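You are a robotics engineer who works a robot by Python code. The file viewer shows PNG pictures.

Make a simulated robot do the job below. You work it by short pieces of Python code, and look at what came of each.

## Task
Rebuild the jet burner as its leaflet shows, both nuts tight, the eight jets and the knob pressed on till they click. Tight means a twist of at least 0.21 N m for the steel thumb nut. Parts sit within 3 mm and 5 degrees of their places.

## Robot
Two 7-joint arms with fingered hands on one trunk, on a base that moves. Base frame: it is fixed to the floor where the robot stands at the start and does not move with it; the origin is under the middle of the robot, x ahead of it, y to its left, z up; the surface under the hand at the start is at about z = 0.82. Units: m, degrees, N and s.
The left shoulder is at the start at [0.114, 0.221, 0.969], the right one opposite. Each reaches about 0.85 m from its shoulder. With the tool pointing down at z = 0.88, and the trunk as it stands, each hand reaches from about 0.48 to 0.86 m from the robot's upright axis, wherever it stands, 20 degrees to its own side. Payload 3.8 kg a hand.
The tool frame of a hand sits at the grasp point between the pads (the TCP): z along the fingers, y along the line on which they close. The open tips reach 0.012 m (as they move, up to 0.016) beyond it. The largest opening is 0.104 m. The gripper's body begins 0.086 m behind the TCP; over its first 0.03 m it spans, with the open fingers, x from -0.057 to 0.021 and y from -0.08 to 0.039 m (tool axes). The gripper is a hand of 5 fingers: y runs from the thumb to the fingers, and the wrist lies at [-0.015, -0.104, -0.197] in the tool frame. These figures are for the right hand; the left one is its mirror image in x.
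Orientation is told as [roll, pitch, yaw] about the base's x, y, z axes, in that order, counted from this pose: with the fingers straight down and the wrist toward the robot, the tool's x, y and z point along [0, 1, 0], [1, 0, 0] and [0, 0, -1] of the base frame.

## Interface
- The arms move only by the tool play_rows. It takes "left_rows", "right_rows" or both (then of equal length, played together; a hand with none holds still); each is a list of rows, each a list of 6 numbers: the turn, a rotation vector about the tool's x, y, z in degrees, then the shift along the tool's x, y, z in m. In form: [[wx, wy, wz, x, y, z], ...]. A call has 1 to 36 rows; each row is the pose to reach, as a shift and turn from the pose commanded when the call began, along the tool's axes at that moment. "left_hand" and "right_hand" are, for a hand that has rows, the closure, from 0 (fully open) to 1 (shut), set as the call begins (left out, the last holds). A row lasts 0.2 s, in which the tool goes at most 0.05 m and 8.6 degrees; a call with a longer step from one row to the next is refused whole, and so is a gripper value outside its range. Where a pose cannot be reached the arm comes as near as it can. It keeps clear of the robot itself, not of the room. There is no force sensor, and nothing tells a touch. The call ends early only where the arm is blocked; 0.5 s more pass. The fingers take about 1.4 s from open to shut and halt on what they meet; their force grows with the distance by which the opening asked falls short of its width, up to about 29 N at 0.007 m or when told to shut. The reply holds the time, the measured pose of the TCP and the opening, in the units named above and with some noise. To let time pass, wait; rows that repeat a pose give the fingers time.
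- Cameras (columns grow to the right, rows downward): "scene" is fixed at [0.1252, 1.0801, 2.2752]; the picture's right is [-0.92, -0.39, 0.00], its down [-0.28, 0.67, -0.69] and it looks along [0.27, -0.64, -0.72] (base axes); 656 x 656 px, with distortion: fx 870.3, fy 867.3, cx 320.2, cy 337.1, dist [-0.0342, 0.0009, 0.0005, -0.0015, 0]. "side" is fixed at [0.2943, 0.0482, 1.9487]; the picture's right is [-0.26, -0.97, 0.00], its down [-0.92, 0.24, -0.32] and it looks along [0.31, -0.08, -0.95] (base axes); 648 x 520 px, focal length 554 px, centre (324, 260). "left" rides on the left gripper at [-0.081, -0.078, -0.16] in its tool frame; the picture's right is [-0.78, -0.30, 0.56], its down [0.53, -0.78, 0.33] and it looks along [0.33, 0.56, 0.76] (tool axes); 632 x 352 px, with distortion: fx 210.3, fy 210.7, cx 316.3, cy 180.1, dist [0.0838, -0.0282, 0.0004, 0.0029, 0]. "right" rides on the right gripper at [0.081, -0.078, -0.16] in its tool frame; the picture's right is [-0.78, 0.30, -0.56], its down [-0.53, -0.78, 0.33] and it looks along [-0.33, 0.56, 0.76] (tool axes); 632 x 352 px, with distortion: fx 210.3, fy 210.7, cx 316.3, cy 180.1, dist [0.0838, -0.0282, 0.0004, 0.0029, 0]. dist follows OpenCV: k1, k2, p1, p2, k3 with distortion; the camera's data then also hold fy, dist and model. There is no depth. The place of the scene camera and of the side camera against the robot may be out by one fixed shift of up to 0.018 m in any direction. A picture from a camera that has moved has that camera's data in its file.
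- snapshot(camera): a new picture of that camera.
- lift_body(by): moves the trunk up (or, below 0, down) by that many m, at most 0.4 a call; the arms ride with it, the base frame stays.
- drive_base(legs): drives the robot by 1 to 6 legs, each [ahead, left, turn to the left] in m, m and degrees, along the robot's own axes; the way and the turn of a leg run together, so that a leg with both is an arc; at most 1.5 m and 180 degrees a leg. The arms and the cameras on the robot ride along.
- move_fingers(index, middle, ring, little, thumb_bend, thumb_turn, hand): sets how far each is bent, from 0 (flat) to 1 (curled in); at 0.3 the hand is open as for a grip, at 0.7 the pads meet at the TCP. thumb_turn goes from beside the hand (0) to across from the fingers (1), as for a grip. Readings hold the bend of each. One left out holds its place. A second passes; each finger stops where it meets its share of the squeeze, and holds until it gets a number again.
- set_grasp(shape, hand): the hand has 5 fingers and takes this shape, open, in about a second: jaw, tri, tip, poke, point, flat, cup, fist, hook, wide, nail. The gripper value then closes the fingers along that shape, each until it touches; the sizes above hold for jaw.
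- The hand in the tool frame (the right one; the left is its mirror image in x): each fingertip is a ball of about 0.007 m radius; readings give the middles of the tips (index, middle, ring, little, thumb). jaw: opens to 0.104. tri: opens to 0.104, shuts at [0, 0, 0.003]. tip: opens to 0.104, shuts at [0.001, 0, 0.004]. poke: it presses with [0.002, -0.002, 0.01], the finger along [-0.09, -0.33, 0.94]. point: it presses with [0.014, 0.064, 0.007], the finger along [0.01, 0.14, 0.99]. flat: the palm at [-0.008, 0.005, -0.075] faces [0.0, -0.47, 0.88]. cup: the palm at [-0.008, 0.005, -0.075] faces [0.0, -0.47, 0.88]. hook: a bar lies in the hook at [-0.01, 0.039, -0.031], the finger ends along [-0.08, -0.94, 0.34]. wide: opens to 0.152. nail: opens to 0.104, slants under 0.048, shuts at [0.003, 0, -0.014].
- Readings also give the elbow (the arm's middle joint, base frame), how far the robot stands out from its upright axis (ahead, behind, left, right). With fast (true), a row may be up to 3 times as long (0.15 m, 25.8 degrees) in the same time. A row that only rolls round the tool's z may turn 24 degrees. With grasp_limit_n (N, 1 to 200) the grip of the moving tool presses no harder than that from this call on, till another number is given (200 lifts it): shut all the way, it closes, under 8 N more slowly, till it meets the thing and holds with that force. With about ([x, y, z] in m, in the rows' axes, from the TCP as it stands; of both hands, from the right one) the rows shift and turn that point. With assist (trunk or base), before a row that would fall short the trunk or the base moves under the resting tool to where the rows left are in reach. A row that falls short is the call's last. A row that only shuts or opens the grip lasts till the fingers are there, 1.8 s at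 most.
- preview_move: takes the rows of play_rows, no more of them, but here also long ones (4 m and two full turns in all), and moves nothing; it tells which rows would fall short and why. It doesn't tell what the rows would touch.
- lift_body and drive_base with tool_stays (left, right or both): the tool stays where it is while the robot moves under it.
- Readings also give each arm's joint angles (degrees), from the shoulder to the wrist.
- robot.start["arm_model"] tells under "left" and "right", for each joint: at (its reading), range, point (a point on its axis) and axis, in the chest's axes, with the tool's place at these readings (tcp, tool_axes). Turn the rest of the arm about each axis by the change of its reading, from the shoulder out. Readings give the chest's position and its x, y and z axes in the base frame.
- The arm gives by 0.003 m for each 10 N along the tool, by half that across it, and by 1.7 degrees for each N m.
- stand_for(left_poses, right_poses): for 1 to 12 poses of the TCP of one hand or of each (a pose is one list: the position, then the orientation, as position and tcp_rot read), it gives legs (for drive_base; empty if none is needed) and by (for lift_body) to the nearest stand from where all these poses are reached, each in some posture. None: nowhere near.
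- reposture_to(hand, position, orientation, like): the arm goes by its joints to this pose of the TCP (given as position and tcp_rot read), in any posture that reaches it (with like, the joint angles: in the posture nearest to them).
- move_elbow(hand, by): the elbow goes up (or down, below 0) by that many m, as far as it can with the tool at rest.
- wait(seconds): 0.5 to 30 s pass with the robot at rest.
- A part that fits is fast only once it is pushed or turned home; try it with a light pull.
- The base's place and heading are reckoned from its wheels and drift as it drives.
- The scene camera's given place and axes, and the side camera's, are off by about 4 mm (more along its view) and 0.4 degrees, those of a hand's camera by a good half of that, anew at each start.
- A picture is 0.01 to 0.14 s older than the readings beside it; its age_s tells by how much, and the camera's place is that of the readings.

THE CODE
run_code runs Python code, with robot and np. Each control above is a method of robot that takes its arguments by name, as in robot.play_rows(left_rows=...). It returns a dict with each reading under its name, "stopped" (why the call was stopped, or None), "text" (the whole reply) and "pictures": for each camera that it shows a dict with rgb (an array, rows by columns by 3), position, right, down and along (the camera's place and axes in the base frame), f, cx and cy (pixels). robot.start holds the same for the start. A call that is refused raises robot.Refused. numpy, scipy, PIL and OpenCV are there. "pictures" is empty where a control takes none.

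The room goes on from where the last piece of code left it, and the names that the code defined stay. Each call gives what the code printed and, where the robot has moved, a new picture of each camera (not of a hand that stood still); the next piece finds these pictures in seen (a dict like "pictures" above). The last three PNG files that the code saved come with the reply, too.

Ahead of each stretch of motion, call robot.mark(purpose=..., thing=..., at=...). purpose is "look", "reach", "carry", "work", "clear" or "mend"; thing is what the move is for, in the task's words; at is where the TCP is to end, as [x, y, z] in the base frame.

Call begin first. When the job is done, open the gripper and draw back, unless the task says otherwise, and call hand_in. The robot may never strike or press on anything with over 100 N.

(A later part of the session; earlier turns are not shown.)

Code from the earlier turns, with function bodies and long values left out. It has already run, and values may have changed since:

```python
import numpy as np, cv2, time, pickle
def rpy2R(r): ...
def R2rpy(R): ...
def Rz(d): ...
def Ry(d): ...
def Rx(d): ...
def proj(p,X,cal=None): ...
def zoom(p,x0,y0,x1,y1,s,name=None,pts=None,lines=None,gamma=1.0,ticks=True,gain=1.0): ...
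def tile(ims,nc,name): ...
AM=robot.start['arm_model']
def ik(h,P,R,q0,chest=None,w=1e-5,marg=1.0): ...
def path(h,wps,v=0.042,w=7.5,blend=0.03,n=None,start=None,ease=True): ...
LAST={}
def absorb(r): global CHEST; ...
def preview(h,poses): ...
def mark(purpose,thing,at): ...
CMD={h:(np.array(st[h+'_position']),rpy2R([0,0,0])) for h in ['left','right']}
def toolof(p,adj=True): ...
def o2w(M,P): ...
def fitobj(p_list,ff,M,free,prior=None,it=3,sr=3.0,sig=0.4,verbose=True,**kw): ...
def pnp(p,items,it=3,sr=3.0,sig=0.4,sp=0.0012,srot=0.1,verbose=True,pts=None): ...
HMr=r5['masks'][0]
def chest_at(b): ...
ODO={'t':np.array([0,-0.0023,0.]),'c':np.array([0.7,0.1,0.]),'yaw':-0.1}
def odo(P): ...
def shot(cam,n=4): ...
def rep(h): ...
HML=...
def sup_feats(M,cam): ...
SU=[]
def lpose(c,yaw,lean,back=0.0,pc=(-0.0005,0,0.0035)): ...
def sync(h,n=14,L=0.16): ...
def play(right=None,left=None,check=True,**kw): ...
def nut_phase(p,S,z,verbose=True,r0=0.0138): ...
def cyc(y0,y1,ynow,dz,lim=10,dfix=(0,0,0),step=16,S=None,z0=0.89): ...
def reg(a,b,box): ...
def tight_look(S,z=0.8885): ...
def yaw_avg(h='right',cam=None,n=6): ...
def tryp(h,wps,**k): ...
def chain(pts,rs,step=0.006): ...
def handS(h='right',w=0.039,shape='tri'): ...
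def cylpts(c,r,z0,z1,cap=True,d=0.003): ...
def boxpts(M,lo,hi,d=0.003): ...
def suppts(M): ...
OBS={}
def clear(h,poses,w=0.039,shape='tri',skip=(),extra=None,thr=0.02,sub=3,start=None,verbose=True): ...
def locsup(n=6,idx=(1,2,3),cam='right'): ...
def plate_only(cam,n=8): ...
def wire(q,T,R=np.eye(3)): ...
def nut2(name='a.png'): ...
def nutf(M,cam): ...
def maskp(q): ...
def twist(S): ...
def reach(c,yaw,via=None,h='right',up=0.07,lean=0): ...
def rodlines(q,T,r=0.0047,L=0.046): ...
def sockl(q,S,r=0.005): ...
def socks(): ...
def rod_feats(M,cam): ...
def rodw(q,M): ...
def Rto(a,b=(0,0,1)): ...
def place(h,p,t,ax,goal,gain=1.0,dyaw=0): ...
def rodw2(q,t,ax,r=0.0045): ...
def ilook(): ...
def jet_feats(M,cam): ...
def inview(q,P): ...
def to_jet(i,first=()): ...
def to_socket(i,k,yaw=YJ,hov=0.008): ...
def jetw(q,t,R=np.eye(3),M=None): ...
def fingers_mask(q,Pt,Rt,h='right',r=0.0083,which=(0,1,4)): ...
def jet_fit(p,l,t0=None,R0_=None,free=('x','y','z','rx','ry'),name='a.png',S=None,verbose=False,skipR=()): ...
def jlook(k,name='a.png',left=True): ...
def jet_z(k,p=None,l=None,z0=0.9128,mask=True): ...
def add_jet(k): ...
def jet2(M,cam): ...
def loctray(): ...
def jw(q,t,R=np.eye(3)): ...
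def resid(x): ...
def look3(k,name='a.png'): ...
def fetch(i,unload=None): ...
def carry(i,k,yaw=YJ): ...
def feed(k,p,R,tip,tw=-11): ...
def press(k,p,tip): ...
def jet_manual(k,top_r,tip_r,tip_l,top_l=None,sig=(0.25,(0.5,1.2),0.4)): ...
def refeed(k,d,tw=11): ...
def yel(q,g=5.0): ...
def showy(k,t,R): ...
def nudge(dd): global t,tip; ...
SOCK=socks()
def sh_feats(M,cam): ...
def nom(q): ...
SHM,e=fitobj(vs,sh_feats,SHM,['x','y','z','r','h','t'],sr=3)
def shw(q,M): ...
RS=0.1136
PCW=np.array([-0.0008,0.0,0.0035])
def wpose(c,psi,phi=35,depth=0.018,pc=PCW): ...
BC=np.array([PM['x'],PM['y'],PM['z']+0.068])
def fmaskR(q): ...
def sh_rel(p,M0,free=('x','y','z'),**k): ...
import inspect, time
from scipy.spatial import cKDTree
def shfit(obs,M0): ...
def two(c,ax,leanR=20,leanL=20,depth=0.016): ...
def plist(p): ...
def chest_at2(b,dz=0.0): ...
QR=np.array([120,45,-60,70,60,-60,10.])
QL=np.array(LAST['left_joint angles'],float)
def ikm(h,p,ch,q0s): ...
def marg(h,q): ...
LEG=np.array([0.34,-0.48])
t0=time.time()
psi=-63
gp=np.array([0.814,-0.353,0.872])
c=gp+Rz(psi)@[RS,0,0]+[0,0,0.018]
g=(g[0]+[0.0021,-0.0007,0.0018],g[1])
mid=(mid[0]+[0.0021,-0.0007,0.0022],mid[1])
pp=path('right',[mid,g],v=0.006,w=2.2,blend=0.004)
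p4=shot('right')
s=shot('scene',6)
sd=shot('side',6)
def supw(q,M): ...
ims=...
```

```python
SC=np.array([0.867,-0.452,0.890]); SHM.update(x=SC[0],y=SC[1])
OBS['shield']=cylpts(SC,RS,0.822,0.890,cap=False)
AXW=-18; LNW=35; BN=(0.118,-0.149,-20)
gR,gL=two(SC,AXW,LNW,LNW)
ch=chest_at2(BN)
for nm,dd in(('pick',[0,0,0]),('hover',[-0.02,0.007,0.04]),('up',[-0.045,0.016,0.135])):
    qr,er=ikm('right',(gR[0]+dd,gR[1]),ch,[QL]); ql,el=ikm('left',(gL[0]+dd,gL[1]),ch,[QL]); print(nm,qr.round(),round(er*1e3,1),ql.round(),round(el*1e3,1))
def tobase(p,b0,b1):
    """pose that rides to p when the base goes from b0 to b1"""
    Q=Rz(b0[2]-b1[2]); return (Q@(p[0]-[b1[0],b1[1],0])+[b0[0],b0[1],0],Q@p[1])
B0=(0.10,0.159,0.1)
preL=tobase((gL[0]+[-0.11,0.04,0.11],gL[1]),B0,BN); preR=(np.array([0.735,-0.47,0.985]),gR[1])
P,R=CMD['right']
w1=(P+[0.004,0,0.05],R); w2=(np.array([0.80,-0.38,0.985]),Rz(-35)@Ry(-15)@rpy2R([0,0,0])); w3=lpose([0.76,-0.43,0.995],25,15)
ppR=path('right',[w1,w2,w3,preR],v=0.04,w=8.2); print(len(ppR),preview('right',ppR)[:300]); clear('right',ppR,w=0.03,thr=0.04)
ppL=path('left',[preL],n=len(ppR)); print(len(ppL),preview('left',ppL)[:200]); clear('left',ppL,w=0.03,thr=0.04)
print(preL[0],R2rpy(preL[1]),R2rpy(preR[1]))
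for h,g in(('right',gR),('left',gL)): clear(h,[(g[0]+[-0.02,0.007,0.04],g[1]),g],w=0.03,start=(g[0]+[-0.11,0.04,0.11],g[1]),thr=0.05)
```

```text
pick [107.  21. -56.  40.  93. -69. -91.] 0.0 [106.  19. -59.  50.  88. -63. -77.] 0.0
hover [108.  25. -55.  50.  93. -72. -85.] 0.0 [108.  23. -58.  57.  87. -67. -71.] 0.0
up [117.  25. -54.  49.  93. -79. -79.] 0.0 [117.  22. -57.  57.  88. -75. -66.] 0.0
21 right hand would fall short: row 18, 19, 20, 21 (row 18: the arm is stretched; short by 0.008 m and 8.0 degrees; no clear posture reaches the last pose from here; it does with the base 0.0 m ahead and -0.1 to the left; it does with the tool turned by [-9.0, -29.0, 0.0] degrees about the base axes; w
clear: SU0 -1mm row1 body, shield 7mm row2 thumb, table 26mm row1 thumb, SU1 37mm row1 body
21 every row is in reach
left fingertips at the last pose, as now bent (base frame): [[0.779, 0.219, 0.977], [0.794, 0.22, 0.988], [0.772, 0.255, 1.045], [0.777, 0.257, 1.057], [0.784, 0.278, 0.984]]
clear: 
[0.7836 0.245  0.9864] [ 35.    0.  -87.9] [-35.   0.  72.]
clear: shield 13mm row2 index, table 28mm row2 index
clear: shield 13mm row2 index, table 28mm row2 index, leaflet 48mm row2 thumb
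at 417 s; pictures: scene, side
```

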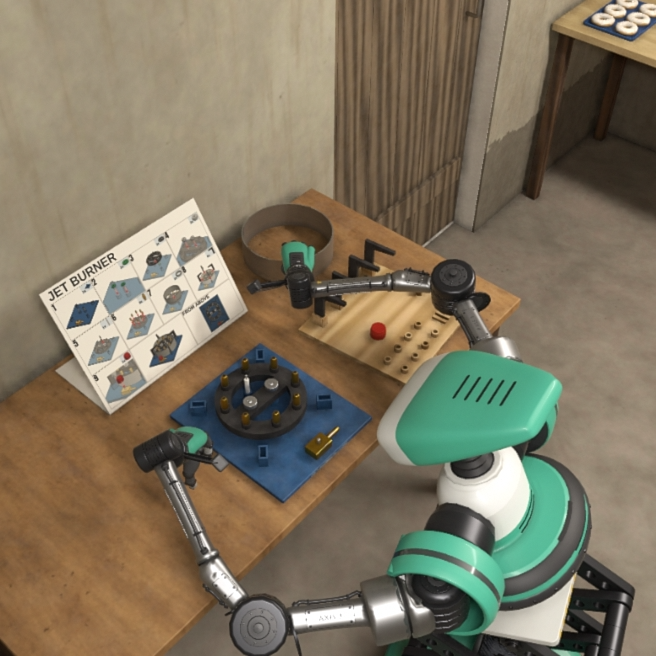

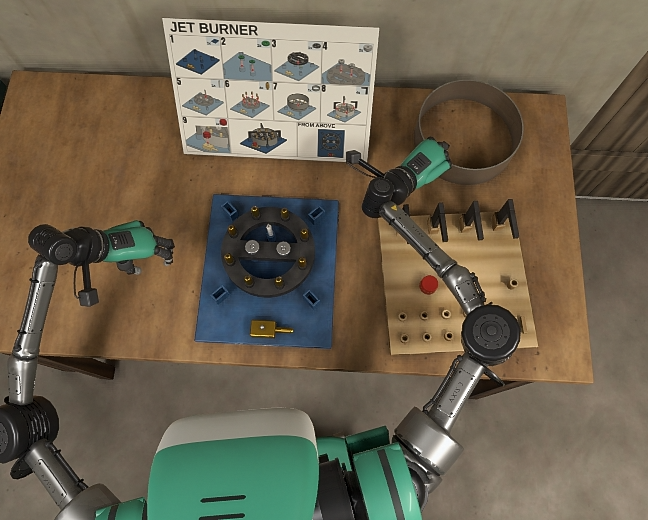

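```python
P,R=CMD['right']
for preR in (lpose([0.725,-0.445,0.98],55,30),lpose([0.715,-0.44,0.98],50,28),lpose([0.71,-0.43,0.98],45,25)):
    w1=(P+[0.006,0,0.055],R); w2=(np.array([0.79,-0.38,0.98]),Rz(-35)@Ry(-15)@rpy2R([0,0,0])); w3=lpose([0.75,-0.415,0.985],15,12)
    ppR=path('right',[w1,w2,w3,preR],v=0.04,w=8.2); t=preview('right',ppR); print(len(ppR),t[:120])
    if t.startswith('every'): break
assert t.startswith('every')
b=clear('right',ppR[1:],w=0.034,thr=0.03,start=ppR[0])
ppL=path('left',[preL],n=len(ppR)); 
mark('clear','wind shield',preR[0])
play(right=[CMD['right']],rh=0.66,quiet=True)
print(LAST['right_width'])
play(right=ppR,left=ppL,lh=0.66)
print(LAST['right_elbow'],LAST['left_elbow'],LAST['right_joint angles'],LAST['left_joint angles'],LAST['stands out'])
```

```text
19 every row is in reach
right fingertips at the last pose, as now bent (base frame): [[0.723, -0.434, 0.976], [0.736, -0.4
clear: shield 9mm row1 thumb, SU0 16mm row1 body
0.0354
right t 423.0 pos [ 0.7236 -0.4434  0.9839] err mm [0.3 0.3 1.1] rot [-30.0, 0.0, 55.3] cmd [-30.   0.  55.] w 0.0356 q [134.6, 68.4, -84.2, 44.7, 108.5, -81.8, -86.7] stopped None
left t 423.0 pos [0.7837 0.2455 0.9862] err mm [ 0.   0.4 -0.2] rot [34.9, 0.3, -87.9] cmd [ 35.    0.  -87.9] w 0.0361 q [108.0, 33.4, -53.0, 83.2, 85.3, -75.7, -53.1] stopped None
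[0.3363, -0.3184, 1.029] [0.4685, 0.5235, 0.9755] [134.6, 68.4, -84.2, 44.7, 108.5, -81.8, -86.7] [108.0, 33.4, -53.0, 83.2, 85.3, -75.7, -53.1] [0.709, 0.392, 0.442, 0.699]
at 423 s; pictures: scene, right, left, side
```

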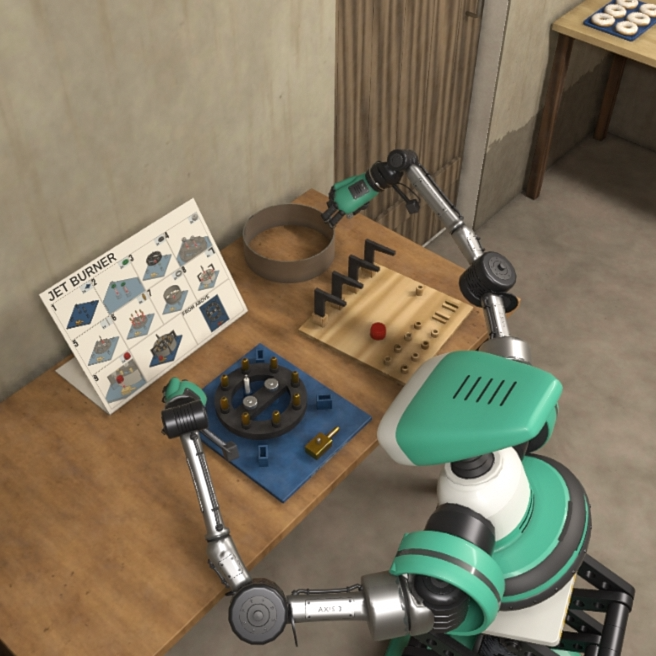

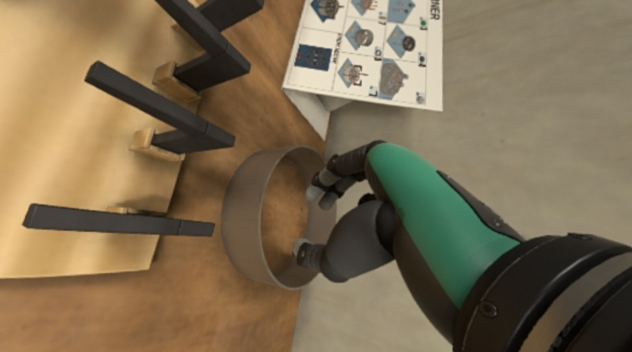

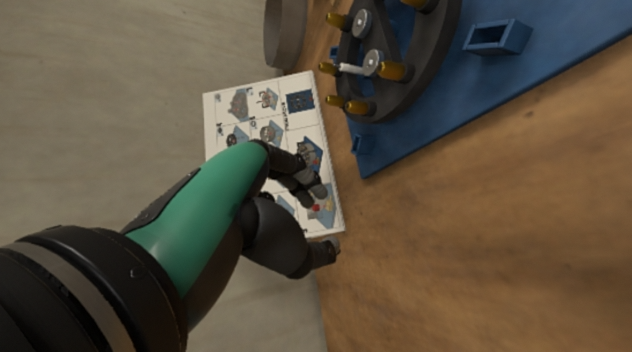

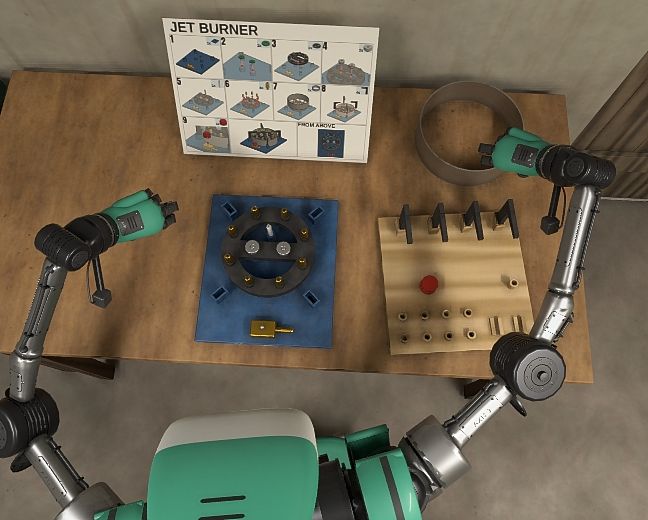

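```python
QSUP=shot('right',8); QSUP['masks']=[HMr]
QSUP['eds']=pnp(QSUP,[(sup_feats,SU[i],{}) for i in (1,2,3)],sp=0.0015,verbose=True)
SD0=shot('side',8); SC0=shot('scene',8)
mark('reach','wind shield',gL[0]+[-0.11,0.04,0.11])
r=robot.move_elbow(hand='left',by=0.07); absorb(r); print(r['stopped'],LAST['left_elbow'],LAST['left_joint angles'],LAST['left_position'])
zoom(QSUP,0,0,300,290,4,'a.png',gamma=0.65)
```

```text
pnp right [ 0.73 -0.29 -1.47] [-0.04  0.03 -0.13] n 117 med 0.27
None [0.4428, 0.5506, 1.0427] [126.7, 39.8, -81.4, 83.2, 104.2, -60.8, -54.4] [0.7833, 0.248, 0.9861]
at 424 s; pictures: scene, side, a.png
```

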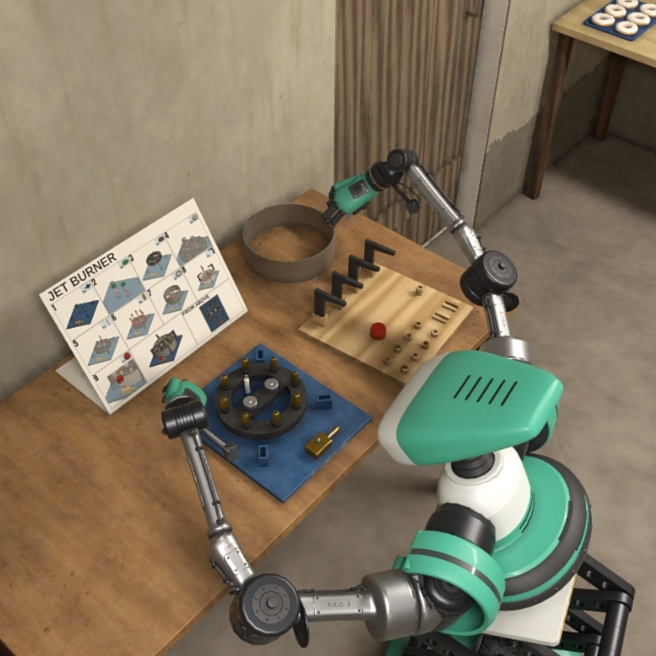

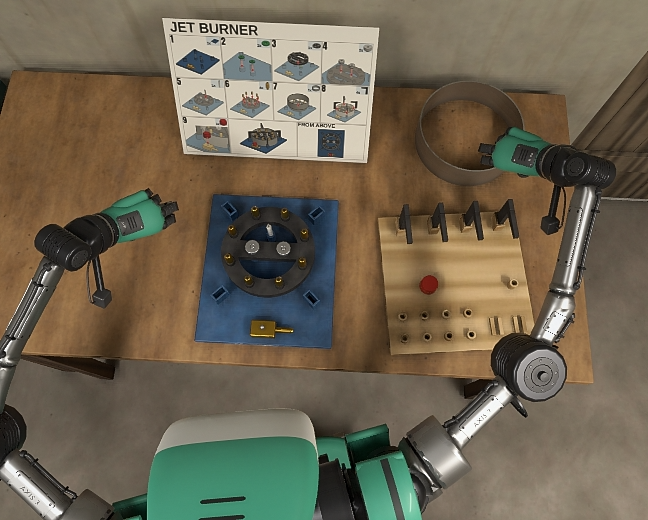

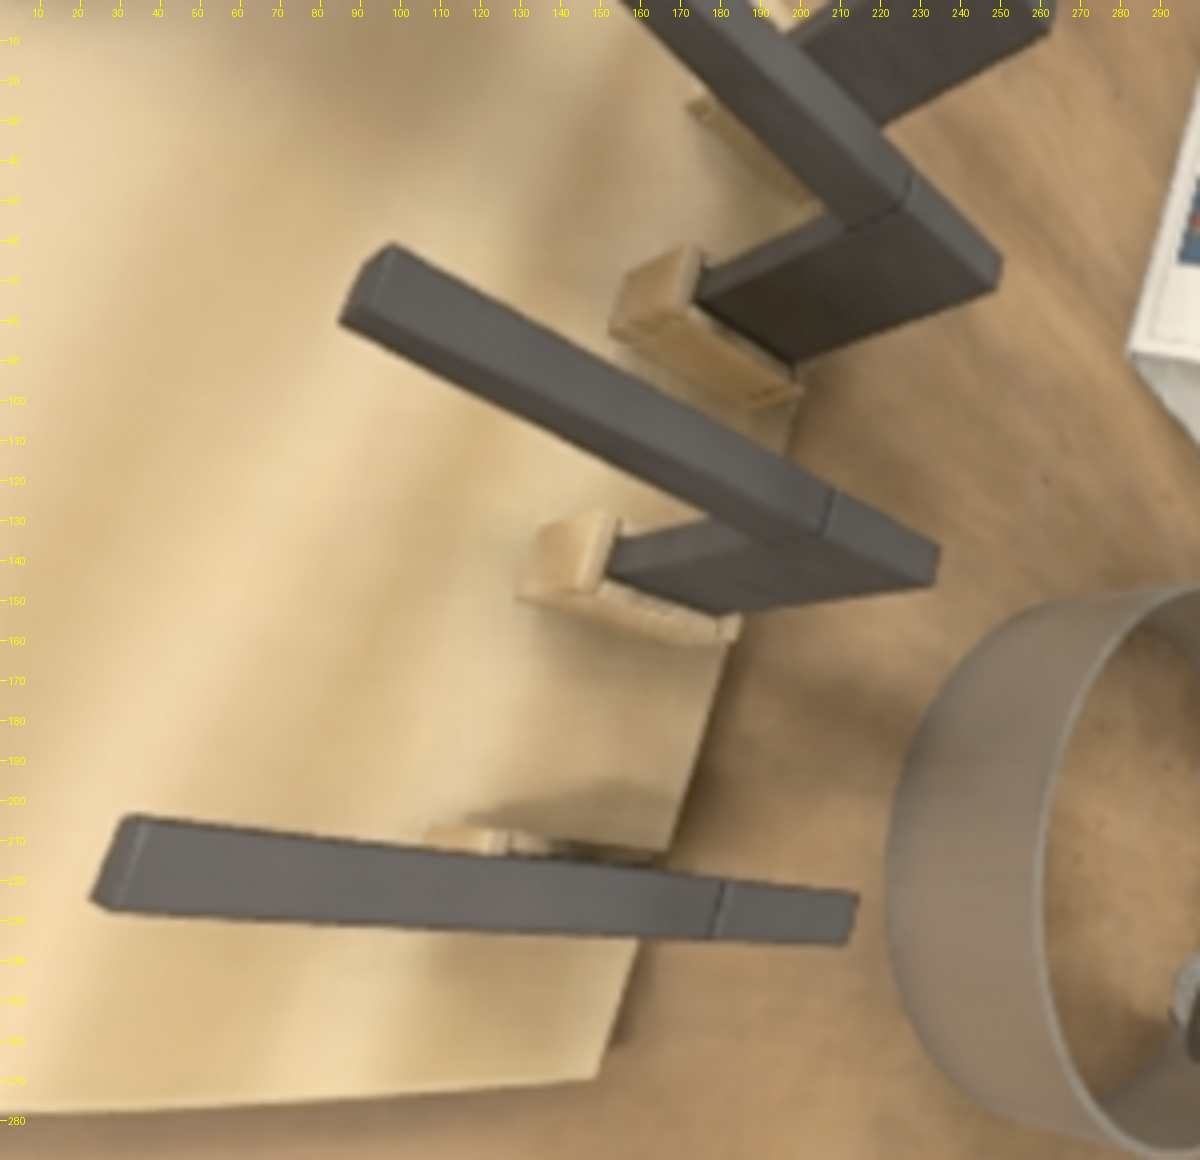

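```python
b0=list(LAST['robot x, y, heading']); CL0=(CMD['left'][0].copy(),CMD['left'][1].copy())
r=robot.drive_base(legs=[[0.071,-0.304,-20.1]],tool_stays='right'); absorb(r)
print(r['text'][:1500])
b1=LAST['robot x, y, heading']; print(b0,b1)
```

```text
time: 431.5
left_position: [0.7929, -0.2879, 0.9857]
left_tcp_rot: [35.0, 0.1, -107.1]
left_width: 0.0361
left_shape: tri
left_bend: [0.56, 0.56, 0.95, 0.96, 0.56, 1.0]
left_fingertips: [[-0.0091, 0.0246, 0.0045], [0.0086, 0.0249, 0.0039], [0.0252, -0.0077, -0.0544], [0.0361, -0.0077, -0.0621], [0.0007, -0.0245, 0.0036]]
left_joint angles: [127.4, 39.9, -81.9, 83.4, 104.6, -60.6, -54.5]
left_elbow: [0.5709, 0.1076, 1.0402]
right_position: [0.7299, -0.4277, 0.9839]
right_tcp_rot: [-30.0, -0.1, 56.3]
right_width: 0.0356
right_shape: tri
right_bend: [0.57, 0.57, 0.95, 0.96, 0.57, 1.0]
right_fingertips: [[0.0093, 0.0235, 0.0035], [-0.0091, 0.0239, 0.0035], [-0.0247, -0.0071, -0.0558], [-0.0364, -0.0078, -0.0617], [-0.0003, -0.0248, 0.0035]]
right_joint angles: [135.9, 38.0, -91.9, 87.2, 100.9, -58.4, -32.8]
right_elbow: [0.3181, -0.6122, 1.0737]
trunk travel left (down, up): [-0.077, 0.379]
robot x, y, heading: [0.1239, -0.1477, -19.1]
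stands out: [0.709, 0.369, 0.457, 0.446]
chest position: [0.1911, -0.1679, 0.9862]
chest axes: [[0.8805, -0.3019, -0.3654], [0.3244, 0.9459, 0.0001], [0.3456, -0.1186, 0.9309]]
[0.1001, 0.1614, 0.2] [0.1239, -0.1477, -19.1]
at 432 s; pictures: scene, right, left, side
```

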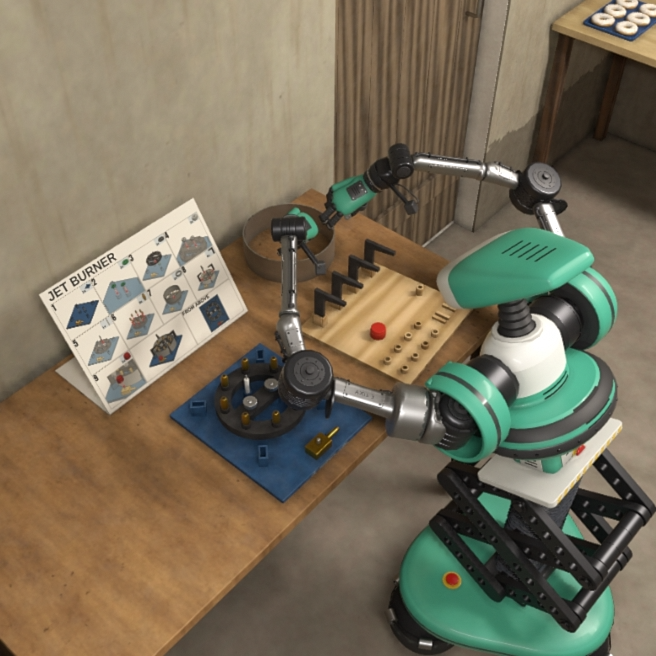

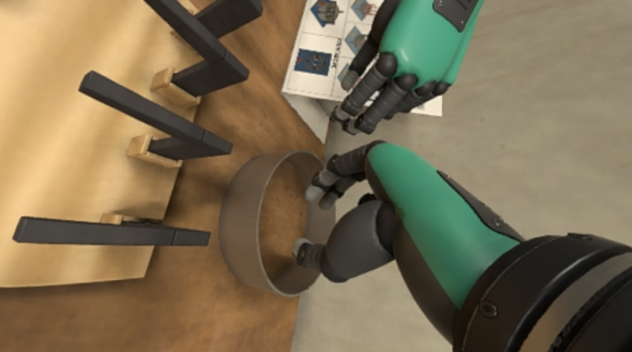

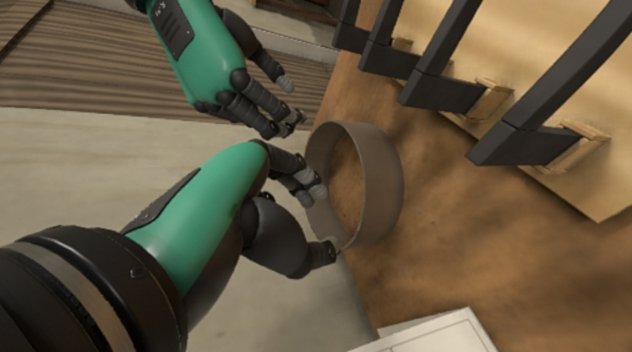

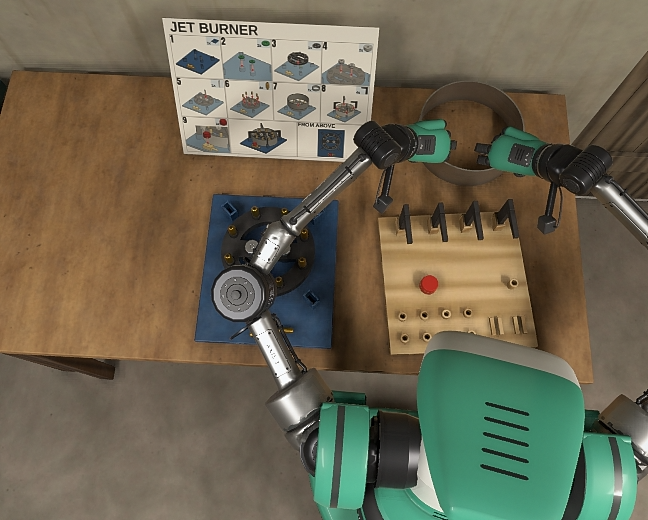

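```python
def reloc(views,ini=None,verbose=True):
    """views: list of (cam, items); fits the odometry correction ODO"""
    if ini is not None: ODO.update(ini)
    for sr,sp,srot in((7,0.02,0.6),(4,0.006,0.3),(3,0.003,0.15)):
        A=[];B=[];out=[]
        for cam,items in views:
            p=shot(cam,4); p['masks']=[HMr if cam=='right' else HML]
            p['eds']=pnp(p,items,sr=sr,sp=sp,srot=srot,verbose=verbose); out.append(p)
            a=toolof(p,False); b=toolof(p); A.append(a[0]); B.append(b[0])
        d=np.mean(B,0)-np.mean(A,0); d[2]=0; dy=np.mean([np.degrees(p['adj'][5]) for p in out])
        c=np.mean(A,0); 
        # new map point = Rz(dy)(old-c)+c+d
        o=Rz(dy)@(odo(ODO['c'])-c)+c+d; ODO['yaw']+=dy; ODO['t']=o-ODO['c']; ODO['t'][2]=0
        if verbose: print('d',(d*1e3).round(1),'dyaw %.2f'%dy,ODO)
    return out
# first guess: the right tool stayed within a few mm
ODO.update(c=np.array([0.73,-0.43,0]),t=np.array([-0.005,-0.011,0]),yaw=-0.6)
ps_=reloc([('right',[(sup_feats,SU[i],{}) for i in (1,2,3)]),('left',[(sup_feats,SU[i],{}) for i in (0,1,2)])])
pr,pl=ps_
tile([zoom(pr,0,0,340,300,3,None,lines=sum([supw(pr,SU[i]) for i in range(4)],[])+shw(pr,SHM),gamma=0.7),zoom(pl,292,0,632,300,3,None,lines=sum([supw(pl,SU[i]) for i in range(4)],[])+shw(pl,SHM),gamma=0.7)],2,'a.png')
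```

```text
pnp right [3.22 1.99 0.8 ] [-0.22  0.4  -0.04] n 118 med 0.24
pnp left [-0.3   1.48 -0.48] [-0.18 -0.59 -0.09] n 102 med 0.19
d [1.5 1.3 0. ] dyaw -0.06 {'t': array([-0.0036, -0.0097,  0.    ]), 'c': array([ 0.73, -0.43,  0.  ]), 'yaw': np.float64(-0.6609946517000208)}
pnp right [1.4  0.46 0.54] [-0.2   0.24  0.04] n 118 med 0.26
pnp left [-1.6   0.04 -0.49] [-0.16 -0.47 -0.02] n 101 med 0.2
d [0. 0. 0.] dyaw 0.01 {'t': array([-0.0036, -0.0097,  0.    ]), 'c': array([ 0.73, -0.43,  0.  ]), 'yaw': np.float64(-0.6507858381150535)}
pnp right [1.   0.21 0.29] [-0.1   0.09  0.05] n 118 med 0.26
pnp left [-0.98 -0.12 -0.29] [-0.07 -0.25 -0.04] n 101 med 0.25
d [ 0.1 -0.1  0. ] dyaw 0.01 {'t': array([-0.0035, -0.0098,  0.    ]), 'c': array([ 0.73, -0.43,  0.  ]), 'yaw': np.float64(-0.6432615257018455)}
at 432 s; pictures: none, as the robot has not moved
```

```python
sync('right'); sync('left')
print(odo(LAST['right_position']),odo(LAST['left_position']))
def fmask(q):
    Pt,Rt=toolof(q)
    return fingers_mask(q,Pt,Rt,r=0.010)
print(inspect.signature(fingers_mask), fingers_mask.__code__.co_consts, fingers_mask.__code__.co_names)
def shview(p):
    v=dict(p); v.pop('ch',None); v['masks']=[HMr]+fmaskR(p) if p['cam']=='right' else [HML]; return v
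for vs in([pr],[pl],[pr,pl]):
    M,e=fitobj([shview(p) for p in vs],sh_feats,dict(SHM),['x','y'],sr=4)
tile([zoom(pr,170,110,370,310,3,None,lines=shw(pr,M),gamma=0.7),zoom(pl,260,80,460,280,3,None,lines=shw(pl,M),gamma=0.7)],2,'b.png')
```

```text
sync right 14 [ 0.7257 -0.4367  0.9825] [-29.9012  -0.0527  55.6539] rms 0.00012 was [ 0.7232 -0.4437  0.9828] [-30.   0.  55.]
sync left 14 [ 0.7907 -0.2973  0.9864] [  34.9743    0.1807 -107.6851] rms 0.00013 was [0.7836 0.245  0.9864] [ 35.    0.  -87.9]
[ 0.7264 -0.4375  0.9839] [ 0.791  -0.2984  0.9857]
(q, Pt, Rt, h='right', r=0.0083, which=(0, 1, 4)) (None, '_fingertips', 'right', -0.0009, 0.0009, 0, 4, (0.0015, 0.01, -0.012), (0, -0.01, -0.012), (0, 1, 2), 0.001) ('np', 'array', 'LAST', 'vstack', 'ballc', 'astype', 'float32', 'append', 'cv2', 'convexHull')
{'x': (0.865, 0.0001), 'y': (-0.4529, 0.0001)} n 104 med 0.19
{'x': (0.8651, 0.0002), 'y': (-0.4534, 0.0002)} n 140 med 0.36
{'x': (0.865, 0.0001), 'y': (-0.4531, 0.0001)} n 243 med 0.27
at 432 s; pictures: scene, side, b.png
```

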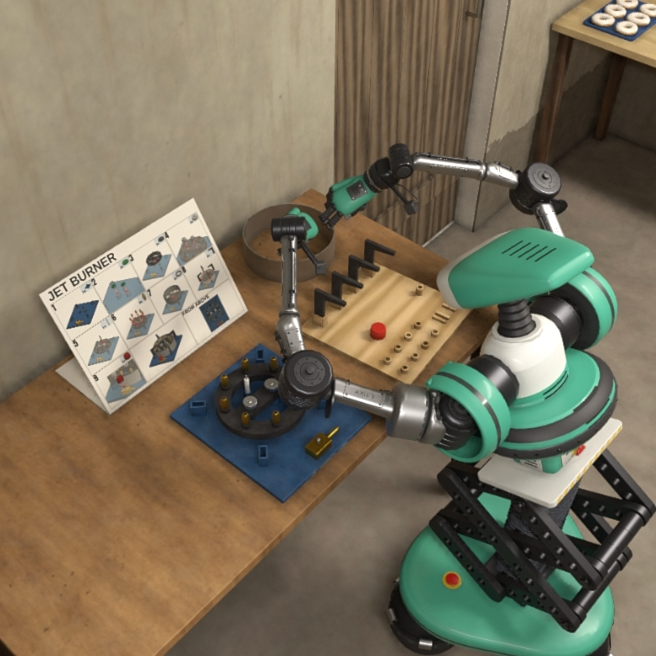

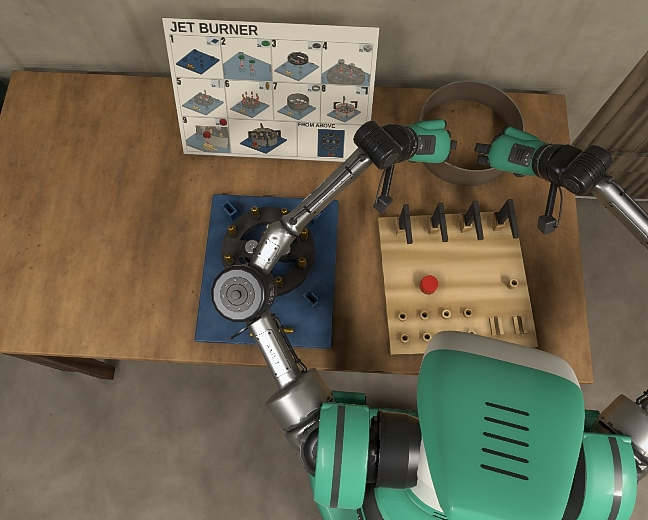

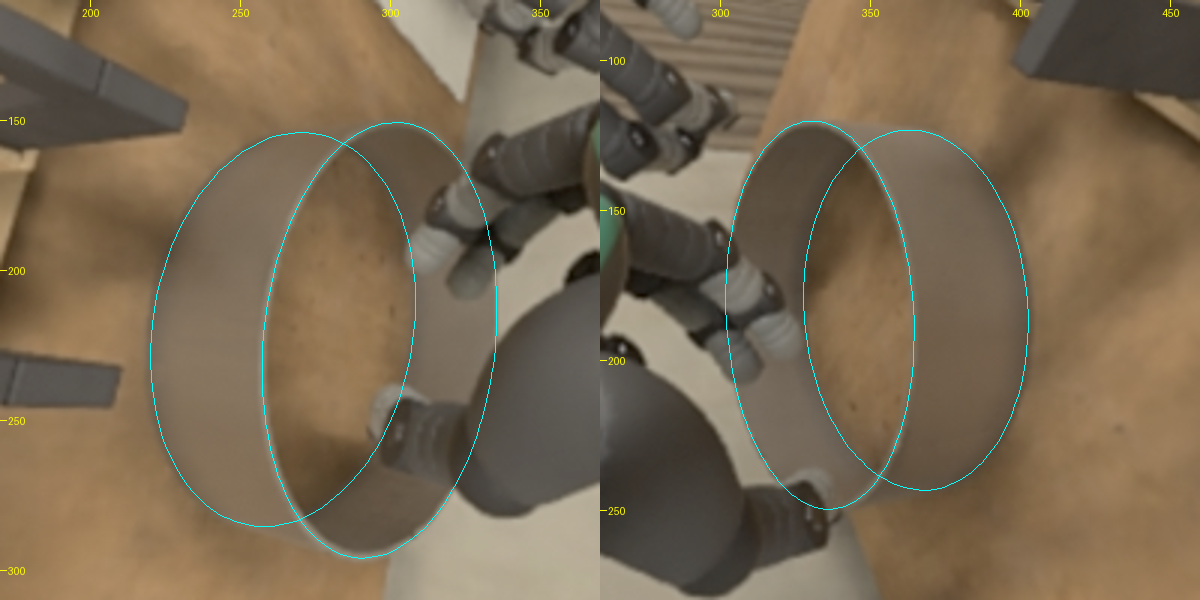

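```python
SC=np.array([0.865,-0.4531,0.890]); SHM.update(x=SC[0],y=SC[1]); OBS['shield']=cylpts(SC,RS,0.822,0.890,cap=False)
print(list(OBS)); print(np.round(SOCK,4))
for ln in(30,35):
  for dep in(0.012,0.015):
    for ax in(-40,-30,-18,-10,-3,4.5,12,20):
        a,b=two(BC,ax,ln,ln,dep); o=[]
        for h,g in(('right',a),('left',b)):
            for w in(0.003,0.012):
                bb=clear(h,[g],w=w,start=g,skip=('shield',),thr=0.03,sub=1,verbose=False); k=min(bb,key=lambda k:bb[k][0]); o.append('%s %4.1f %s'%(k,bb[k][0]*1e3,bb[k][2][:3]))
        print(ln,dep,ax,' | '.join(o))
```

```text
['SU0', 'SU1', 'SU2', 'SU3', 'K', 'I', 'socks', 'ring', 'nutR', 'shield', 'valve', 'slots', 'nutL', 'Ih', 'S7', 'S0', 'S6', 'S5', 'S4', 'S1', 'S3', 'S2', 'leaflet']
[[ 0.7804  0.0542  0.886 ]
 [ 0.7527  0.1088  0.886 ]
 [ 0.6944  0.1278  0.886 ]
 [ 0.6398  0.1001  0.886 ]
 [ 0.6208  0.0418  0.886 ]
 [ 0.6485 -0.0128  0.886 ]
 [ 0.7068 -0.0318  0.886 ]
 [ 0.7614 -0.0041  0.886 ]]
30 0.012 -40 S5 -4.6 mid | S5 -7.5 mid | S1 -5.4 mid | S1 -7.8 mid
30 0.012 -30 S5 -3.6 mid | S5 -5.5 ind | S2  3.9 ind | S1  2.1 mid
30 0.012 -18 S5 -4.9 ind | S5 -7.9 ind | S2 -6.9 ind | S2 -8.7 ind
30 0.012 -10 S5  0.7 ind | S5 -1.0 ind | S2 -6.3 ind | S2 -8.3 ind
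30 0.012 -3 S6  2.9 mid | S6 -0.3 mid | S2 -5.4 mid | S2 -7.7 mid
30 0.012 4.5 S6 -4.0 mid | S6 -7.2 mid | S2 -5.5 mid | S2 -7.7 mid
30 0.012 12 S6 -5.4 mid | S6 -7.5 mid | S2  1.6 mid | S2 -1.0 mid
30 0.012 20 S6 -5.0 ind | S6 -7.8 ind | S3 -1.6 ind | S3 -3.1 ind
30 0.015 -40 S5 -5.5 mid | S5 -7.6 mid | S1 -5.4 mid | S1 -7.8 mid
30 0.015 -30 S5 -5.0 mid | S5 -7.7 mid | S2  1.6 ind | ring  0.0 ind
30 0.015 -18 S5 -6.6 ind | S5 -7.9 ind | S2 -6.9 ind | S2 -8.1 ind
30 0.015 -10 S5 -0.5 ind | S5 -2.4 ind | S2 -6.3 ind | S2 -8.3 ind
30 0.015 -3 ring  2.9 ind | ring -0.4 ind | S2 -8.0 mid | S2 -8.0 mid
30 0.015 4.5 S6 -4.1 mid | S6 -7.2 mid | S2 -5.5 mid | S2 -7.7 mid
30 0.015 12 S6 -7.6 mid | S6 -8.5 mid | S2  1.6 mid | S2 -1.0 mid
30 0.015 20 S6 -5.0 ind | S6 -7.8 ind | S3 -3.4 ind | S3 -5.4 ind
35 0.012 -40 S5 -3.8 mid | S5 -7.1 mid | S1 -4.6 mid | S1 -7.1 mid
35 0.012 -30 S5 -5.2 mid | S5 -6.4 mid | S2  0.4 ind | S2 -0.7 ind
35 0.012 -18 S5 -5.7 ind | S5 -7.5 ind | S2 -7.3 ind | S2 -8.4 ind
35 0.012 -10 S5 -1.4 ind | S5 -3.7 ind | S2 -5.3 ind | S2 -7.8 ind
35 0.012 -3 S6  3.9 mid | S6  1.0 mid | S2 -6.7 mid | S2 -7.1 mid
35 0.012 4.5 S6 -3.1 mid | S6 -5.8 mid | S2 -4.5 mid | S2 -7.2 mid
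35 0.012 12 S6 -5.9 mid | S6 -7.5 mid | S3  2.7 ind | S2  0.3 mid
35 0.012 20 S6 -3.9 ind | S6 -6.3 ind | S3 -4.5 ind | S3 -6.1 ind
35 0.015 -40 S5 -3.8 mid | S5 -7.1 mid | S1 -4.6 mid | S1 -7.1 mid
35 0.015 -30 S5 -6.4 mid | S5 -8.7 mid | S2 -1.7 ind | S2 -3.1 ind
35 0.015 -18 S5 -6.4 ind | S5 -8.8 ind | S2 -8.2 ind | S2 -9.3 ind
35 0.015 -10 S5 -3.6 ind | S5 -4.8 ind | S2 -5.3 ind | S2 -7.8 ind
35 0.015 -3 ring  2.6 ind | ring -0.8 ind | S2 -8.7 mid | S2 -8.4 mid
35 0.015 4.5 S6 -3.1 mid | S6 -5.8 mid | S2 -4.5 mid | S2 -7.2 mid
35 0.015 12 S6 -7.2 mid | S6 -9.0 mid | S3  1.1 ind | ring -0.6 ind
35 0.015 20 S6 -3.9 ind | S6 -6.3 ind | S3 -5.3 ind | S3 -7.5 ind
at 432 s; pictures: none, as the robot has not moved
```

```python
def two(c,ax,ln,phi,depth=0.014,al=0):
    c=np.array(c,float); out=[]
    for sg in(1,-1):
        a=ax+sg*al; u=Rz(a)@[0,1,0]
        R=rpy2R([0,0,sg*90+a])@Ry(-sg*ln)@Rx(-phi)
        out.append((c-sg*RS*u-[0,0,depth]-R@(PCW*[sg,1,1]),R))
    return out
a,b=two(SC,0,0,20); print(a[1][:,2],b[1][:,2])
TJ=cKDTree(np.vstack([OBS[k] for k in OBS if k in('socks','ring','slots') or (k[0]=='S' and k[1].isdigit())]))
HS={(h,w):handS(h,w,'tri')[0] for h in('right','left') for w in(0.003,0.012,0.03)}
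def mind(T,h,g,w):
    S=HS[(h,w)]; return (T.query(S[:,:3]@g[1].T+g[0])[0]-S[:,3]).min()*1e3
TP=cKDTree(np.vstack([OBS[k] for k in('SU0','SU1','SU2','SU3','leaflet')]))
cp=odo(LAST['chest position']); cR=Rz(ODO['yaw'])@np.array(LAST['chest axes']).T
def wd(h,g):
    sg=1 if h=='right' else -1
    w=g[0]+g[1]@[-0.015*sg,-0.104,-0.197]; s=cp+cR@[0.0395,-0.221*sg,0]; return np.linalg.norm(w-s),w[2]
for ln in(25,35,45):
  for phi in(10,18,25,32):
    dep=0.008+0.0088*np.sin(np.radians(ln))+0.0085*np.sin(np.radians(phi))*np.cos(np.radians(ln))
    pk=two(SC,-19,ln,phi,dep)
    res=[]
    for ax in np.arange(-40,5,2.5):
        g=two(BC,ax,ln,phi,dep); res.append((min(mind(TJ,'right',g[0],0.012),mind(TJ,'left',g[1],0.012)),ax))
    res.sort(reverse=True)
    print(ln,phi,'dep %.0f'%(dep*1e3),'best',[(round(r_[0],1),float(r_[1])) for r_ in res[:3]],'worst %.1f'%res[-1][0],'| pick clear %.0f %.0f'%(mind(TP,'right',pk[0],0.03),mind(TP,'left',pk[1],0.03)),'wrist %.3f %.3f z %.3f'%(wd('right',pk[0])[0],*wd('left',pk[1])))
print('ref',[wd(h,g) for h,g in zip(('right','left'),two(SC,-19,35,0))])
```

```text
[ 0.      0.342  -0.9397] [ 0.     -0.342  -0.9397]
25 10 dep 13 best [(np.float64(-0.7), -20.0), (np.float64(-1.8), -30.0), (np.float64(-1.9), -17.5)] worst -6.0 | pick clear 138 18 wrist 0.641 0.632 z 1.046
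25 18 dep 14 best [(np.float64(4.4), -20.0), (np.float64(3.2), -22.5), (np.float64(3.0), -17.5)] worst -2.8 | pick clear 141 1 wrist 0.651 0.639 z 1.026
25 25 dep 15 best [(np.float64(5.5), -22.5), (np.float64(5.5), -25.0), (np.float64(5.5), -20.0)] worst 0.5 | pick clear 145 -8 wrist 0.661 0.646 z 1.006
25 32 dep 16 best [(np.float64(6.3), -15.0), (np.float64(6.3), -17.5), (np.float64(6.3), -12.5)] worst 3.9 | pick clear 150 -9 wrist 0.673 0.656 z 0.984
35 10 dep 14 best [(np.float64(-1.2), -22.5), (np.float64(-1.3), -25.0), (np.float64(-1.8), -27.5)] worst -6.5 | pick clear 123 29 wrist 0.611 0.602 z 1.031
35 18 dep 15 best [(np.float64(2.1), -27.5), (np.float64(2.0), -25.0), (np.float64(2.0), -22.5)] worst -2.4 | pick clear 127 12 wrist 0.625 0.612 z 1.013
35 25 dep 16 best [(np.float64(2.9), -25.0), (np.float64(2.9), -22.5), (np.float64(2.8), -27.5)] worst 0.8 | pick clear 132 -2 wrist 0.639 0.624 z 0.995
35 32 dep 17 best [(np.float64(3.7), -15.0), (np.float64(3.7), -12.5), (np.float64(3.7), -17.5)] worst 3.5 | pick clear 139 -9 wrist 0.654 0.637 z 0.976
45 10 dep 15 best [(np.float64(-1.2), -22.5), (np.float64(-1.4), -20.0), (np.float64(-1.9), -40.0)] worst -6.0 | pick clear 108 37 wrist 0.584 0.575 z 1.012
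45 18 dep 16 best [(np.float64(-0.0), -40.0), (np.float64(-0.1), 2.5), (np.float64(-0.1), -37.5)] worst -2.0 | pick clear 114 21 wrist 0.601 0.589 z 0.996
45 25 dep 17 best [(np.float64(0.7), -30.0), (np.float64(0.7), -27.5), (np.float64(0.7), -32.5)] worst 0.5 | pick clear 121 7 wrist 0.619 0.604 z 0.981
45 32 dep 17 best [(np.float64(1.6), -17.5), (np.float64(1.6), -15.0), (np.float64(1.5), -20.0)] worst 1.3 | pick clear 129 -6 wrist 0.638 0.621 z 0.964
ref [(np.float64(0.5978614515194848), np.float64(1.0483847702761278)), (np.float64(0.5940115968443771), np.float64(1.0483847702761278))]
at 432 s; pictures: none, as the robot has not moved
```

```python
def two(c,ax,ln=(35,37),phi=(21,19),depth=0.015):
    c=np.array(c,float); out=[]
    for i,sg in enumerate((1,-1)):
        u=Rz(ax)@[0,1,0]
        R=rpy2R([0,0,sg*90+ax])@Ry(-sg*ln[i])@Rx(-phi[i])
        out.append((c-sg*RS*u-[0,0,depth]-R@(PCW*[sg,1,1]),R))
    return out
AXW=-17
GW=two(SC,AXW); f=Rz(AXW)@[1,0,0]
print([wd(h,g) for h,g in zip(('right','left'),GW)])
PP={}
for h,g in zip(('right','left'),GW):
    wps=[(g[0]-0.035*f+[0,0,0.055],g[1]),(g[0]-0.008*f+[0,0,0.025],g[1]),g]
    PP[h]=path(h,wps,n=13,blend=0.02); print(h,preview(h,PP[h])[:60],max(np.linalg.norm(a[0]-b[0]) for a,b in zip(PP[h],PP[h][1:]))); clear(h,PP[h],w=0.024,thr=0.04)
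    k=0 if h=='right' else 1
    for nm,c,ax in(('up',SC-0.045*f+[0,0,0.135],AXW),('mid',[0.735,-0.36,1.035],-18),('mid2',[0.705,-0.2,1.035],-20),('over',BC+[0,0,0.11],-23),('on',BC,-23)):
        print('   ',nm,preview(h,PP[h]+[two(c,ax)[k]])[:150].split('\n')[0],np.round(wd(h,two(c,ax)[k]),3))
for ax in(-18,-20,-22,-24,-26,-28):
    g=two(BC,ax); print(ax,[round(mind(TJ,h,gg,w),1) for h,gg in zip(('right','left'),g) for w in(0.003,0.012)])
```

```text
[(np.float64(0.6407737662240145), np.float64(1.0059460053266165)), (np.float64(0.5994653827180477), np.float64(1.0079072075949256))]
right right hand would fall short: row 11, 12, 13 (row 11: the arm 0.022711053570558543
clear: shield 9mm row12 index, table 30mm row13 thumb
    up right hand would fall short: row 11, 12, 13, 14 (row 11: the arm is stretched; short by 0.022 m and 0.0 degrees; another posture of the arm reaches th [0.619 1.141]
    mid right hand would fall short: row 11, 12, 13 (row 11: the arm is stretched; short by 0.022 m and 0.0 degrees; another posture of the arm reaches the la [0.509 1.151]
    mid2 right hand would fall short: row 11, 12, 13 (row 11: the arm is stretched; short by 0.022 m and 0.0 degrees; another posture of the arm reaches the la [0.429 1.151]
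    over right hand would fall short: row 11, 12, 13 (row 11: the arm is stretched; short by 0.022 m and 0.0 degrees; another posture of the arm reaches the la [0.451 1.125]
    on right hand would fall short: row 11, 12, 13 (row 11: the arm is stretched; short by 0.022 m and 0.0 degrees; another posture of the arm reaches the la [0.427 1.015]
left every row is in reach
left fingertips at the last pose, as n 0.01542145097582789
clear: shield 9mm row11 index, leaflet 17mm row13 body, table 30mm row13 thumb
    up every row is in reach [0.579 1.143]
    mid every row is in reach [0.488 1.153]
    mid2 every row is in reach [0.465 1.153]
    over every row is in reach [0.555 1.127]
    on every row is in reach [0.535 1.017]
-18 [np.float64(4.3), np.float64(2.9), np.float64(4.6), np.float64(2.6)]
-20 [np.float64(4.3), np.float64(2.8), np.float64(4.6), np.float64(2.7)]
-22 [np.float64(4.3), np.float64(2.8), np.float64(4.7), np.float64(2.6)]
-24 [np.float64(4.4), np.float64(2.7), np.float64(4.7), np.float64(2.5)]
-26 [np.float64(4.5), np.float64(2.8), np.float64(4.6), np.float64(2.5)]
-28 [np.float64(4.4), np.float64(2.8), np.float64(4.6), np.float64(2.6)]
at 432 s; pictures: scene, side
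```

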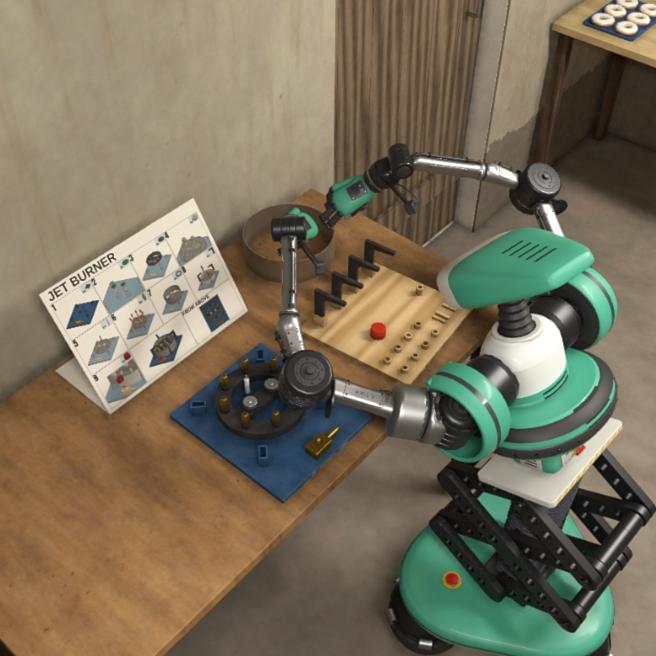

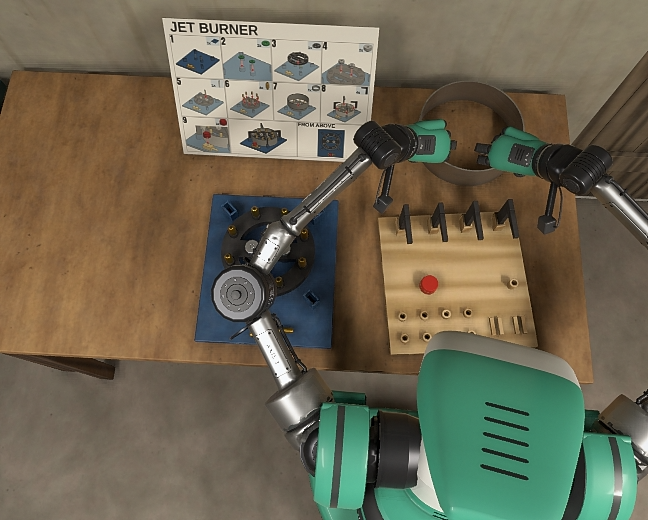

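```python
def appr(G,ax):
    f=Rz(ax)@[1,0,0]; PP={}
    for h,g in zip(('right','left'),G):
        wps=[(g[0]-0.04*f+[0,0,0.055],g[1]),(g[0]-0.012*f+[0,0,0.022],g[1]),g]
        PP[h]=path(h,wps,n=11,blend=0.02)
    return PP
for ax,lr,pr_ in((-19,35,20),(-19,38,20),(-18,40,21),(-19,42,22),(-20,38,20),(-21,36,20)):
    G=two(SC,ax,(lr,39),(pr_,19)); PP=appr(G,ax)
    g=two(BC,-23,(lr,39),(pr_,19))
    print(ax,lr,pr_,np.round(wd('right',G[0])[0],3),preview('right',PP['right'])[:110].split('\n')[0],'| leaflet %.0f'%mind(TP,'left',G[1],0.024),[round(mind(TJ,h,gg,w),1) for h,gg in zip(('right','left'),g) for w in(0.003,0.012)])
```

```text
Traceback (most recent call last):
  File "code194", line 10, in <module>
    print(ax,lr,pr_,np.round(wd('right',G[0])[0],3),preview('right',PP['right'])[:110].split('\n')[0],'| leaflet %.0f'%mind(TP,'left',G[1],0.024),[round(mind(TJ,h,gg,w),1) for h,gg in zip(('right','left'),g) for w in(0.003,0.012)])
                                                                                                                       ~~~~^^^^^^^^^^^^^^^^^^^^^^
  File "code192", line 12, in mind
    S=HS[(h,w)]; return (T.query(S[:,:3]@g[1].T+g[0])[0]-S[:,3]).min()*1e3
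      ~~^^^^^^^
KeyError: ('left', 0.024)
at 432 s; pictures: scene, side
```

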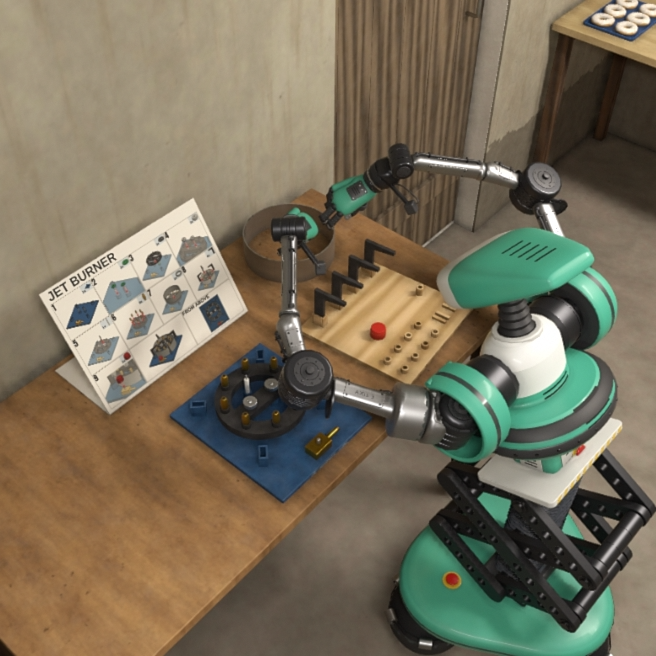

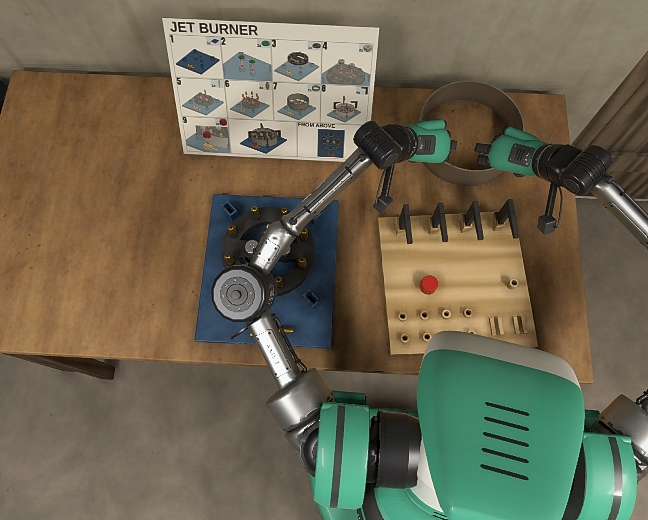

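```python
for h in('right','left'): HS[(h,0.024)]=handS(h,0.024,'tri')[0]
for ax,lr,pr_ in((-19,35,20),(-19,38,20),(-18,40,21),(-19,42,22),(-20,38,20),(-21,36,20)):
    G=two(SC,ax,(lr,39),(pr_,19)); PP=appr(G,ax)
    g=two(BC,-23,(lr,39),(pr_,19))
    print(ax,lr,pr_,np.round(wd('right',G[0])[0],3),preview('right',PP['right'])[:110].split('\n')[0],'| leaflet %.0f'%mind(TP,'left',G[1],0.024),[float(round(mind(TJ,h,gg,w),1)) for h,gg in zip(('right','left'),g) for w in(0.003,0.012)])
```

```text
-19 35 20 0.629 right hand would fall short: row 11 (row 11: the arm is stretched; short by 0.008 m and 0.0 degrees; the last  | leaflet 15 [4.2, 2.7, 4.4, 2.3]
-19 38 20 0.622 every row is in reach | leaflet 15 [3.9, 2.3, 4.4, 2.3]
-18 40 21 0.624 every row is in reach | leaflet 17 [3.8, 2.1, 4.4, 2.3]
-19 42 22 0.617 every row is in reach | leaflet 15 [3.7, 2.0, 4.4, 2.3]
-20 38 20 0.617 every row is in reach | leaflet 12 [3.9, 2.3, 4.4, 2.3]
-21 36 20 0.616 every row is in reach | leaflet 9 [4.1, 2.6, 4.4, 2.3]
at 432 s; pictures: scene, side
```

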